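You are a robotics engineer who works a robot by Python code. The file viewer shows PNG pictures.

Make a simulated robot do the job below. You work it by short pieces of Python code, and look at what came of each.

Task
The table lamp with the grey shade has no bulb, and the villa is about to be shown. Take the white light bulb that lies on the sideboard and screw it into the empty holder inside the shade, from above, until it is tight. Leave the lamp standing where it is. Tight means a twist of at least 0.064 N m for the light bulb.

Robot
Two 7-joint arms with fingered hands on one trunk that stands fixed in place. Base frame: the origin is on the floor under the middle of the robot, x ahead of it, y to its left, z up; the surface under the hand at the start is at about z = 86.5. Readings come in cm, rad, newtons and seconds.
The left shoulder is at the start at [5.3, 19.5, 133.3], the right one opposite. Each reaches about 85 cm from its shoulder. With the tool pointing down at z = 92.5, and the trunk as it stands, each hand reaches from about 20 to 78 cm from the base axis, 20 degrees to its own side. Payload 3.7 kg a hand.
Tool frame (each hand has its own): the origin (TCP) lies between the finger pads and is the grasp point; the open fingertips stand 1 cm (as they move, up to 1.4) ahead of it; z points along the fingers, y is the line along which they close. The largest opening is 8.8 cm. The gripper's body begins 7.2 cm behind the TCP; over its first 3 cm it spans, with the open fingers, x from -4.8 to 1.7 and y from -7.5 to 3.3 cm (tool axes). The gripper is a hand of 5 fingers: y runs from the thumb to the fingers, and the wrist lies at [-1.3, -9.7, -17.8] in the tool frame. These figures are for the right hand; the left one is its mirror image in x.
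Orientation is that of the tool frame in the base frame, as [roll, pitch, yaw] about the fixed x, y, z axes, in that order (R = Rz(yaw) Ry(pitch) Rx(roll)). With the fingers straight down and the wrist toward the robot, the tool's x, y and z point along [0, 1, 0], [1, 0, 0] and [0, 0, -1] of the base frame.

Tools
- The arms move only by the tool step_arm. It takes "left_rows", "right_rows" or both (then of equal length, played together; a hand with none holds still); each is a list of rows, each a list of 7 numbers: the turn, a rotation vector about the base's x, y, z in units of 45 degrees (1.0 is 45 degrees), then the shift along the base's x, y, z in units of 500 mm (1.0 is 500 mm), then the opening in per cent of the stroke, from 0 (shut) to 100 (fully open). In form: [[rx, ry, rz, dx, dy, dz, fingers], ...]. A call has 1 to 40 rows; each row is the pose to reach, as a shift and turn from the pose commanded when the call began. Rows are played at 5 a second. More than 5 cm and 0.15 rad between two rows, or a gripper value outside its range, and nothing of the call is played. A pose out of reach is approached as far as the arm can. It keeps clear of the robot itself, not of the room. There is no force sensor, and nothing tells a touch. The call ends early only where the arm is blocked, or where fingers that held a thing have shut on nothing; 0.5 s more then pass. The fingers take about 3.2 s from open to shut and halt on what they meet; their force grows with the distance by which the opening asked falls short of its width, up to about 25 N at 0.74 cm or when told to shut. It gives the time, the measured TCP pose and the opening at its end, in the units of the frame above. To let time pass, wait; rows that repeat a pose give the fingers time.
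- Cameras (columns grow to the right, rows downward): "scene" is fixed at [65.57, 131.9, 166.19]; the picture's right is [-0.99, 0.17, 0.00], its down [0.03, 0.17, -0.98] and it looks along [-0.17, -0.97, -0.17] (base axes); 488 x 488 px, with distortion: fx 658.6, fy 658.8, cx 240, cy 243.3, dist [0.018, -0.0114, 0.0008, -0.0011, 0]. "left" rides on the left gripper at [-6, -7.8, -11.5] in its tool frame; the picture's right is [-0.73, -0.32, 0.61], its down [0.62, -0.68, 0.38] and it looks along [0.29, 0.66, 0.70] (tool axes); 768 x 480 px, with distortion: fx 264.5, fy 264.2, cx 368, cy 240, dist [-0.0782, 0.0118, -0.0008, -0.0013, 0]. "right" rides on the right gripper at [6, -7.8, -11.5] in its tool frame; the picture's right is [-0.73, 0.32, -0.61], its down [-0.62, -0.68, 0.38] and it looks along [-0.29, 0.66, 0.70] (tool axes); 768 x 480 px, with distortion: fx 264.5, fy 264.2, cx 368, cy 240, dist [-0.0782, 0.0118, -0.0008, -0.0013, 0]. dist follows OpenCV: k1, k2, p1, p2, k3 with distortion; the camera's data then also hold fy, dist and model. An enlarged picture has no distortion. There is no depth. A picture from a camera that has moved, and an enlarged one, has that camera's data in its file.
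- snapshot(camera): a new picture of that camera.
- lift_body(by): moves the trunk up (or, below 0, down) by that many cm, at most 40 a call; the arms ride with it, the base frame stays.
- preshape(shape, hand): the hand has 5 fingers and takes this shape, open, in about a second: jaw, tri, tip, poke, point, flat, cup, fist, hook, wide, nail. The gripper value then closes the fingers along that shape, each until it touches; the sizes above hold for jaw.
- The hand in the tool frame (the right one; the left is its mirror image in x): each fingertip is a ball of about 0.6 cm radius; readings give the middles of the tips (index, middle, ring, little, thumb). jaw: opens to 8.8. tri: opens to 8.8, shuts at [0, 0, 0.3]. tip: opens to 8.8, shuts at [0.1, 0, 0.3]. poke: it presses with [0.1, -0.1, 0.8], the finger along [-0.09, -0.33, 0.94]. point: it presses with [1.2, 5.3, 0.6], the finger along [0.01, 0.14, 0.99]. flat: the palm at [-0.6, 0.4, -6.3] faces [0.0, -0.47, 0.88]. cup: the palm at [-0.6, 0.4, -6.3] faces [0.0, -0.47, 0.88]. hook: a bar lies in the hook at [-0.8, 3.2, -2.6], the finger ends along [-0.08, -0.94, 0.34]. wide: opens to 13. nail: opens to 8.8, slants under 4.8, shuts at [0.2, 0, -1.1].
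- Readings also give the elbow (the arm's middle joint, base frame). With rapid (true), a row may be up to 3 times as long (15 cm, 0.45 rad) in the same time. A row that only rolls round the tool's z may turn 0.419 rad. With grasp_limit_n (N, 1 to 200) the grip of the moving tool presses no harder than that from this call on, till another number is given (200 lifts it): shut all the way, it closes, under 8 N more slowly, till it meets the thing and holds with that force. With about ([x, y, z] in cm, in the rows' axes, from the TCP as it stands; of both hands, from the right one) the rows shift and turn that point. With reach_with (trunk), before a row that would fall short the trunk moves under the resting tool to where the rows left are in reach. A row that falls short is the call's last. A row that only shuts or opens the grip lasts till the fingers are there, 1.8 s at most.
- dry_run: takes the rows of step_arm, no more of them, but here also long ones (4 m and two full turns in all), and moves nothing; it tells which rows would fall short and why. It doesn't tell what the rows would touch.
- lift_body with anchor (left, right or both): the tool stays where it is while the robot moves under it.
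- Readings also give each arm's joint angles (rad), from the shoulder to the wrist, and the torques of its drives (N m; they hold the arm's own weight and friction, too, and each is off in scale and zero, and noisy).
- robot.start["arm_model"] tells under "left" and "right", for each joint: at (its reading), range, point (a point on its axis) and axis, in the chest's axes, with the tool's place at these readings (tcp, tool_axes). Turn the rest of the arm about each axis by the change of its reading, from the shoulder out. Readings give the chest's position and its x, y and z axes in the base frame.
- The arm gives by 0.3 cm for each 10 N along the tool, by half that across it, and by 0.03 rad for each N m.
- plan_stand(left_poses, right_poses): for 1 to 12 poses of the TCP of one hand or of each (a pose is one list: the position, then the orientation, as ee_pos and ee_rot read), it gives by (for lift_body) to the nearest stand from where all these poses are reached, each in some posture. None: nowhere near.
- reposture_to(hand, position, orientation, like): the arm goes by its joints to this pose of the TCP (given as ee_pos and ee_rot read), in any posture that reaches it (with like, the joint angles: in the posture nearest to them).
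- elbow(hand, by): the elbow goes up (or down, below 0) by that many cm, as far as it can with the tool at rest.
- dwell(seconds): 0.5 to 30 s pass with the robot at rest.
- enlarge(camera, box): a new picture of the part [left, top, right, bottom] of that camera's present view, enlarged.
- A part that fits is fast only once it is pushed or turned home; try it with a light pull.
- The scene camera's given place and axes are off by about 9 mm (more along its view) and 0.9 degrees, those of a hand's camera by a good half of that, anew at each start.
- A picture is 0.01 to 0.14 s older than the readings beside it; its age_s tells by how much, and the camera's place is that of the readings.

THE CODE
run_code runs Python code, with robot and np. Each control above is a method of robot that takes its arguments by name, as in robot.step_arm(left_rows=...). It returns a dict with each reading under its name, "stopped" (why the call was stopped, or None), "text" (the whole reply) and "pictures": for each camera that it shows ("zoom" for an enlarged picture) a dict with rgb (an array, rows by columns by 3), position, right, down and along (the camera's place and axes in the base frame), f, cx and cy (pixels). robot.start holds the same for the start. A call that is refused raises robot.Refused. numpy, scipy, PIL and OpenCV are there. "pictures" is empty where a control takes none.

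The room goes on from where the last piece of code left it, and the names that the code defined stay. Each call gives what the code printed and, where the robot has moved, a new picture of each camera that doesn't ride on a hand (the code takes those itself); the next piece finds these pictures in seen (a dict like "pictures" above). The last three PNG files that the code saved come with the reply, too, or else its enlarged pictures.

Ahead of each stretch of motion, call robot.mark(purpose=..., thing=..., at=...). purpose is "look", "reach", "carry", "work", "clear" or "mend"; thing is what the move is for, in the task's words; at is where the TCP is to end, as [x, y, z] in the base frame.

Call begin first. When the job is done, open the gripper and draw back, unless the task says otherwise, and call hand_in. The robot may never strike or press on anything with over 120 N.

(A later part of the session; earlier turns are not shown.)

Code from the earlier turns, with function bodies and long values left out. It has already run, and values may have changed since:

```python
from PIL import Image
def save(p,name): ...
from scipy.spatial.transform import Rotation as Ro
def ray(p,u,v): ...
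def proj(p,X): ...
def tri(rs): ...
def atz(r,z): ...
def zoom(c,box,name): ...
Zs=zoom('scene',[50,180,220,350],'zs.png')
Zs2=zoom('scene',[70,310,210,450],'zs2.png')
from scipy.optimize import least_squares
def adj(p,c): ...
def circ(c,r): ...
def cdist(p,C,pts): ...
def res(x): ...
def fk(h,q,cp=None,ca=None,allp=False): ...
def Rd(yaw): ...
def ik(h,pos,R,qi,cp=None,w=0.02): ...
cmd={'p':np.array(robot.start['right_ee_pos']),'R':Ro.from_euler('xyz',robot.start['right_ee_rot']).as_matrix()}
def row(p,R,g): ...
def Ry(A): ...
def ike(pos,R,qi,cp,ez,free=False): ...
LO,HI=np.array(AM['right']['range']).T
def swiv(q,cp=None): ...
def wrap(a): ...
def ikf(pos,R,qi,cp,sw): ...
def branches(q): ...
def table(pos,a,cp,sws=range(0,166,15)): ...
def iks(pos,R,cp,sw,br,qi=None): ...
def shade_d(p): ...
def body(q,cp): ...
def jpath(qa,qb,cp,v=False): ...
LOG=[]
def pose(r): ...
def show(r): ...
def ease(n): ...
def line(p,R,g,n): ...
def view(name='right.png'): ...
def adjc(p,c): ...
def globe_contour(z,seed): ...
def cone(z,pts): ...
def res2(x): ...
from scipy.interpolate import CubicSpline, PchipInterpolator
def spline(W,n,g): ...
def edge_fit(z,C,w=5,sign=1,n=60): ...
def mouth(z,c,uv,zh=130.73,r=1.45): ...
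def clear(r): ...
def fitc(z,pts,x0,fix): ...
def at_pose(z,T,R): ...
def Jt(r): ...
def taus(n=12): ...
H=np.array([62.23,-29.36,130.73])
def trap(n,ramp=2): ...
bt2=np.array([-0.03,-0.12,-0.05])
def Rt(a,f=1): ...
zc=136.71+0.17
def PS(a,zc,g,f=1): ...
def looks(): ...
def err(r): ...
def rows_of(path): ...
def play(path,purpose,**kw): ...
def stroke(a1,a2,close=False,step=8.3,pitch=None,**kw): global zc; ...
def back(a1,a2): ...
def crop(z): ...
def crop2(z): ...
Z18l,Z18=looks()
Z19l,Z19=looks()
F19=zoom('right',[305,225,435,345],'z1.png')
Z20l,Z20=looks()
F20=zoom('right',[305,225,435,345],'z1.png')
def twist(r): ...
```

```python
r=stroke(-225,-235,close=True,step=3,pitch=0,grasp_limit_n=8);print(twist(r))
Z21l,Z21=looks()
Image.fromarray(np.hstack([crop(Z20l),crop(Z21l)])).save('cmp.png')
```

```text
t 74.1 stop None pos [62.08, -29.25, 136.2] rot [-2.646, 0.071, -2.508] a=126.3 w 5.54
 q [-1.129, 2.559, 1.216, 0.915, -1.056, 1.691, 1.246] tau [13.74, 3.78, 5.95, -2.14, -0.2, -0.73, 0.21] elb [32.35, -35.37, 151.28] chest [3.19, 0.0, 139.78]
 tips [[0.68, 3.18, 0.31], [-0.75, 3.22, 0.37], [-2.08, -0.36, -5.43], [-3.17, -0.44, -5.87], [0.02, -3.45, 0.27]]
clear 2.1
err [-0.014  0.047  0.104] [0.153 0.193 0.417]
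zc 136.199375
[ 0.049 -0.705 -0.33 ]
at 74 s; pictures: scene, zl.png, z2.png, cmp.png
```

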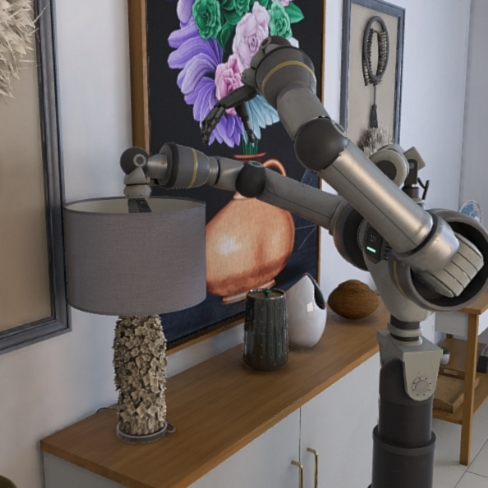

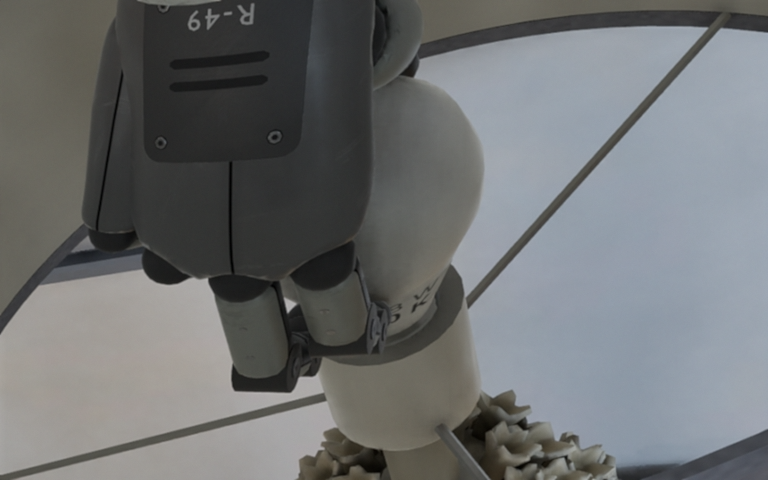

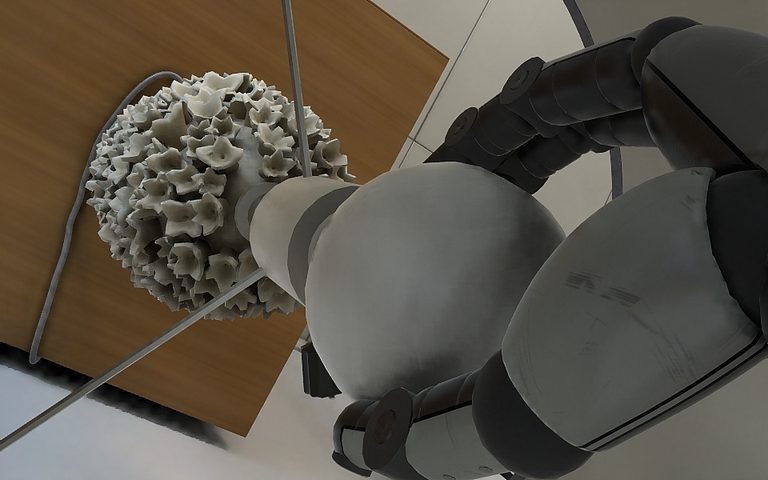

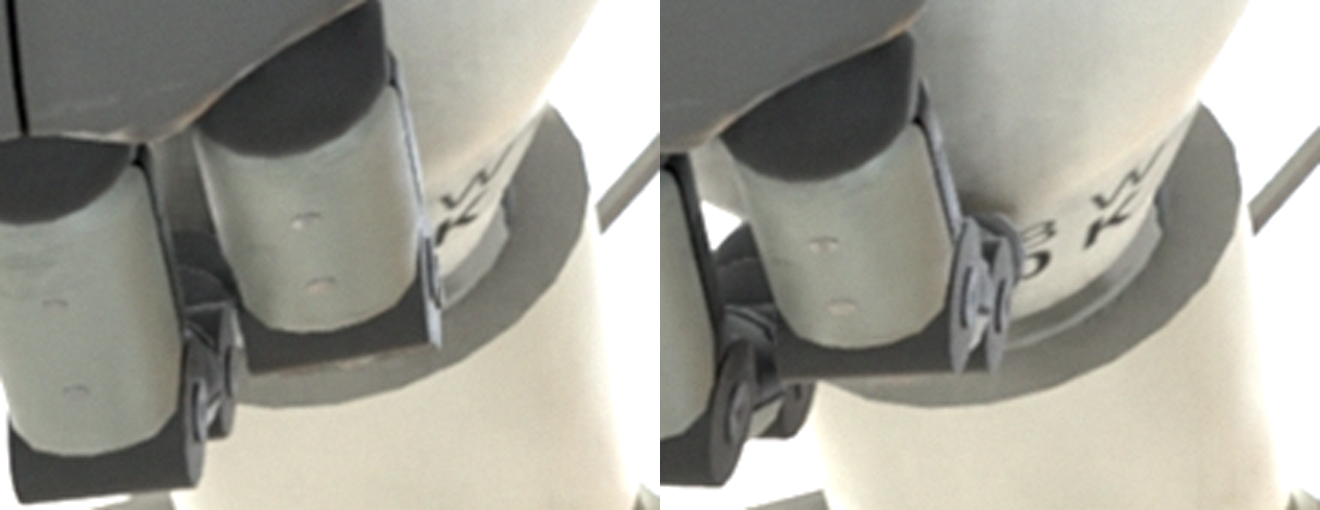

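```python
C0=np.r_[H[:2],zc];axl=np.array([0.2,-0.98,0])
W=np.array([list(C0)+[0.7],list(C0+[-0.35,0.3,3])+[4],list(C0+[-1.0,0.2,7])+[8.5],list(C0+[-4.5,-1,15])+[17],list(C0+[-12,-3.5,20])+[24],[38,-37,157.5,28]])
d=np.r_[0,np.cumsum(np.linalg.norm(np.diff(W[:,:3],axis=0),axis=1))];f=PchipInterpolator(d/d[-1],W)
path=[(cmd['p'].copy(),cmd['R'],100)]
for x in f(np.clip(ease(16),0,1)):
    R=Ro.from_rotvec(np.radians(x[3])*axl).as_matrix()@Rt(-235);path.append((x[:3]-R@bt2,R,100))
tp=np.array([[0.72,4.9,0.17],[-0.73,4.99,0.32],[-0.05,-5.03,0.14],[0,5.6,-3],[0,-4.5,-2],[6,-7.8,-11.5]])
q=np.array(r['right_joint angles']);cpn=np.array(r['chest position'])
for p,R,g in path:
    def ff(x):
        T,A=fk('right',x,cpn,r['chest axes']);return np.r_[T-p,20*Ro.from_matrix(A@R.T).as_rotvec(),0.01*(x-q)]
    s=least_squares(ff,np.clip(q,LO+1e-4,HI-1e-4),bounds=(LO,HI));q=s.x;e=fk('right',q,cpn,r['chest axes'],allp=True)[2][3];w=tp@R.T+p
    print(p,q,np.round(np.linalg.norm(s.fun[:6]),2),'bulb',round(np.linalg.norm(w-C0,axis=1).min()-3.6,1),'shade',round(min(shade_d(k) for k in w),1),clear({'right_ee_pos':p,'right_ee_rot':Ro.from_matrix(R).as_euler('xyz'),'right_elbow':e}))
print(robot.dry_run(right_rows=rows_of(path))['text'])
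```

```text
[ 62.094 -29.297 136.096] [-1.127  2.553  1.214  0.927 -1.059  1.684  1.257] 0.0 bulb 1.2 shade 10.5 2.1
[ 62.059 -29.242 136.458] [-1.121  2.551  1.216  0.933 -1.059  1.683  1.261] 0.0 bulb 1.4 shade 10.5 2.3
[ 61.943 -29.096 137.531] [-1.101  2.543  1.222  0.949 -1.06   1.679  1.27 ] 0.0 bulb 1.1 shade 10.4 3.1
[ 61.726 -28.996 139.272] [-1.069  2.53   1.232  0.973 -1.062  1.675  1.283] 0.0 bulb 1.1 shade 10.2 4.3
[ 61.389 -29.041 141.634] [-1.027  2.511  1.245  0.998 -1.065  1.671  1.294] 0.0 bulb 1.9 shade 10.0 6.0
[ 60.76  -29.179 144.439] [-0.976  2.487  1.261  1.03  -1.069  1.67   1.308] 0.0 bulb 3.8 shade 9.7 8.1
[ 59.593 -29.58  147.663] [-0.915  2.453  1.279  1.07  -1.073  1.675  1.325] 0.0 bulb 6.6 shade 9.2 10.6
[ 57.907 -30.194 150.707] [-0.85   2.407  1.297  1.127 -1.078  1.682  1.346] 0.0 bulb 9.7 shade 8.9 13.1
[ 55.499 -31.003 153.235] [-0.781  2.34   1.316  1.215 -1.084  1.688  1.379] 0.0 bulb 12.7 shade 8.8 15.7
[ 52.308 -32.062 155.32 ] [-0.708  2.255  1.337  1.322 -1.087  1.704  1.419] 0.0 bulb 15.9 shade 8.0 18.1
[ 49.155 -33.12  156.277] [-0.649  2.171  1.354  1.426 -1.088  1.726  1.456] 0.0 bulb 18.4 shade 7.2 19.9
[ 46.201 -34.121 156.774] [-0.597  2.094  1.371  1.515 -1.084  1.753  1.487] 0.0 bulb 20.7 shade 7.3 21.5
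[ 43.502 -35.042 157.105] [-0.552  2.029  1.387  1.585 -1.078  1.786  1.512] 0.0 bulb 22.8 shade 8.3 23.0
[ 41.209 -35.828 157.287] [-0.514  1.977  1.403  1.637 -1.068  1.82   1.531] 0.0 bulb 24.7 shade 9.5 24.4
[ 39.458 -36.429 157.363] [-0.486  1.939  1.415  1.671 -1.059  1.85   1.545] 0.0 bulb 26.1 shade 10.5 25.4
[ 38.36  -36.808 157.382] [-0.469  1.917  1.422  1.691 -1.052  1.87   1.553] 0.0 bulb 27.0 shade 11.2 26.0
[ 37.986 -36.937 157.383] [-0.463  1.909  1.425  1.698 -1.05   1.877  1.556] 0.0 bulb 27.4 shade 11.5 26.2
every row is in reach
right fingertips at the last pose, as now bent (base frame): [[37.0, -34.9, 155.1], [38.1, -34.2, 155.7], [35.7, -34.6, 162.3], [36.1, -33.9, 163.1], [39.1, -39.8, 159.3]]
at 74 s; pictures: scene
```

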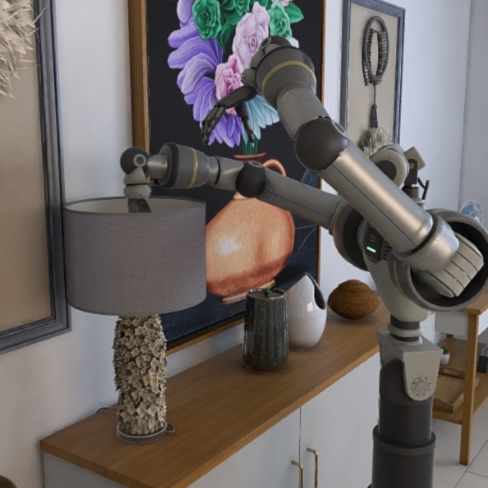

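```python
r=play(path,'clear')
Z22l=zoom('left',[494,118,574,198],'zl.png')
a=zoom('scene',[70,310,210,450],'a.png');b=zoom('scene',[50,180,220,350],'a.png')
save(Z22l,'zl.png')
Image.fromarray(np.hstack([crop(Z21l),crop(Z22l)])).save('cmp.png')
Image.fromarray(np.vstack([np.hstack([Zs['rgb'],b['rgb']]),np.hstack([Zs2['rgb'],a['rgb']])])).save('cmp2.png')
```

```text
t 79.0 stop None pos [38.07, -36.99, 157.5] rot [-2.423, 0.497, -2.451] a=129.6 w 8.76
 q [-0.346, 1.92, 1.274, 1.693, -1.021, 1.843, 1.529] tau [4.65, 16.42, 4.99, -2.19, -0.05, -0.27, 0.13] elb [10.79, -49.58, 152.42] chest [3.13, 0.06, 139.8]
 tips [[0.73, 4.98, 0.16], [-0.71, 4.97, 0.33], [-2.14, -0.58, -4.61], [-2.99, -0.61, -5.2], [0.02, -5.09, 0.09]]
clear 26.6
err [ 0.084 -0.053  0.117] [-0.218  0.163  0.007]
at 79 s; pictures: scene, zl.png, cmp.png, cmp2.png
```

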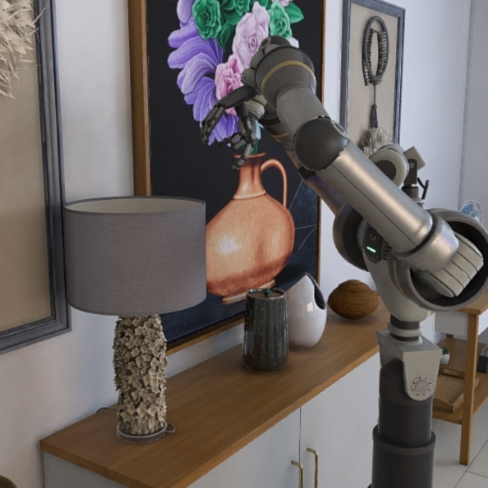

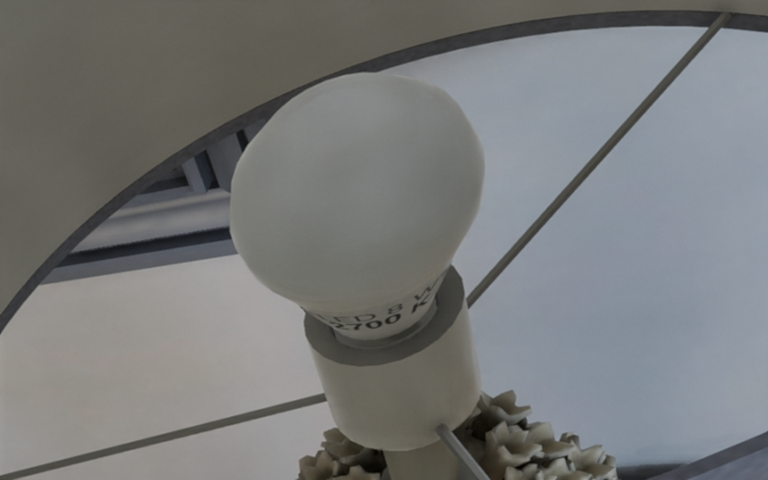

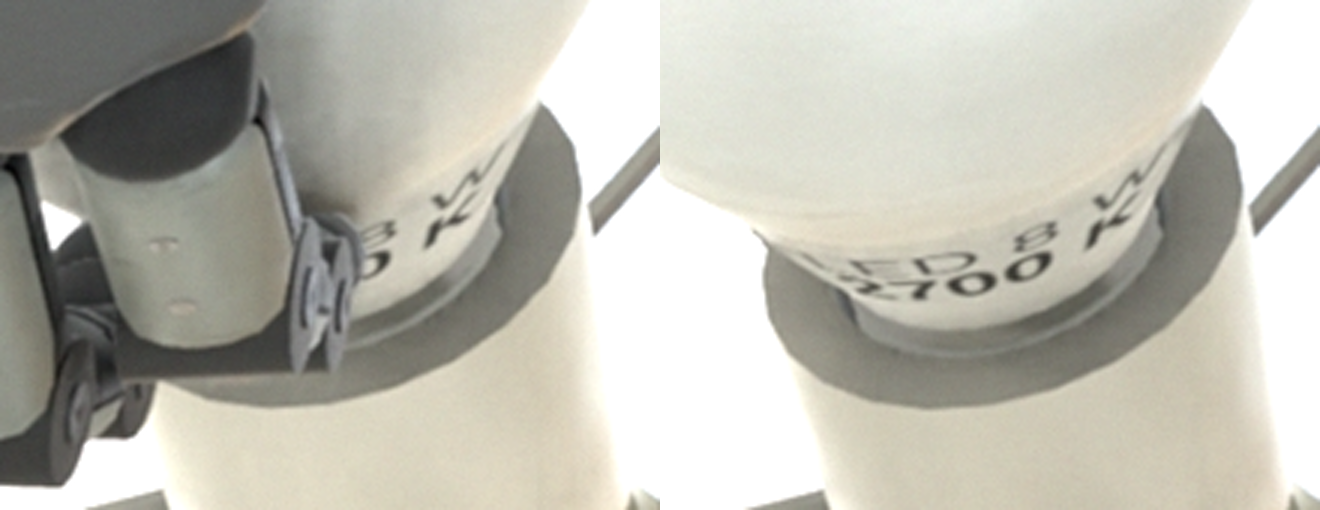

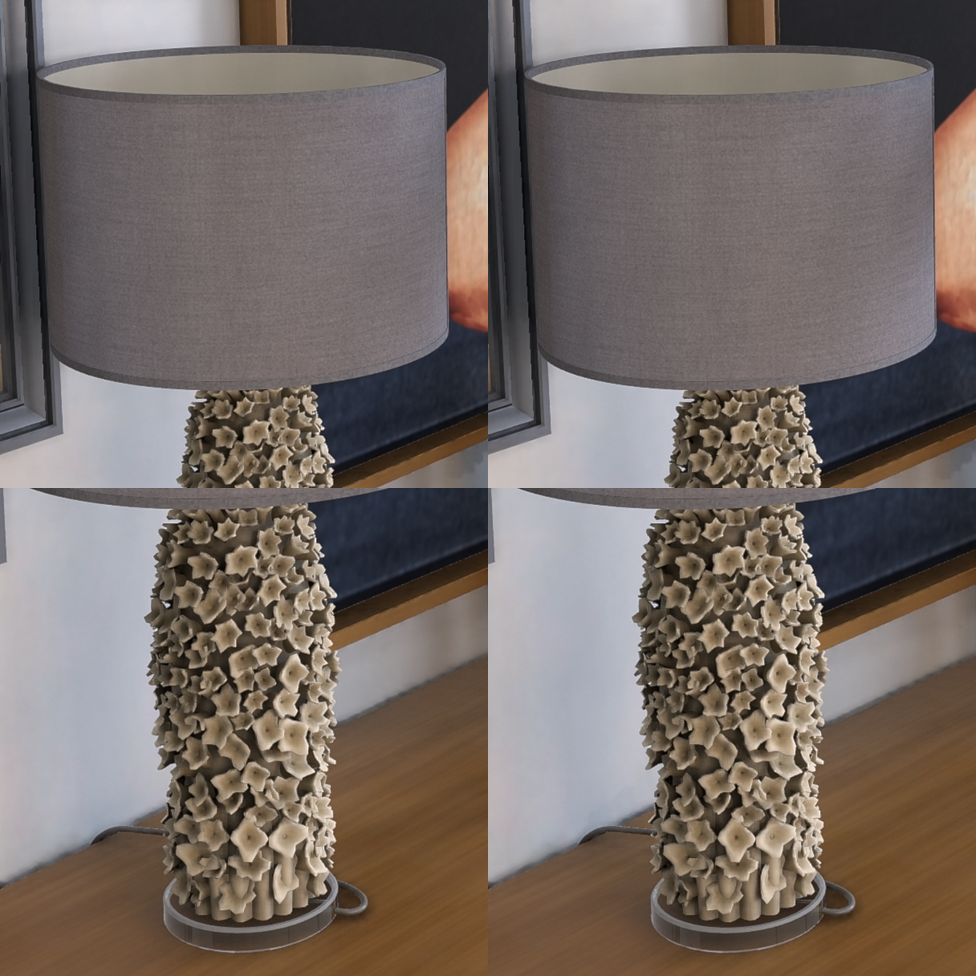

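Request:
hand_in()

```text
Handed in.
```

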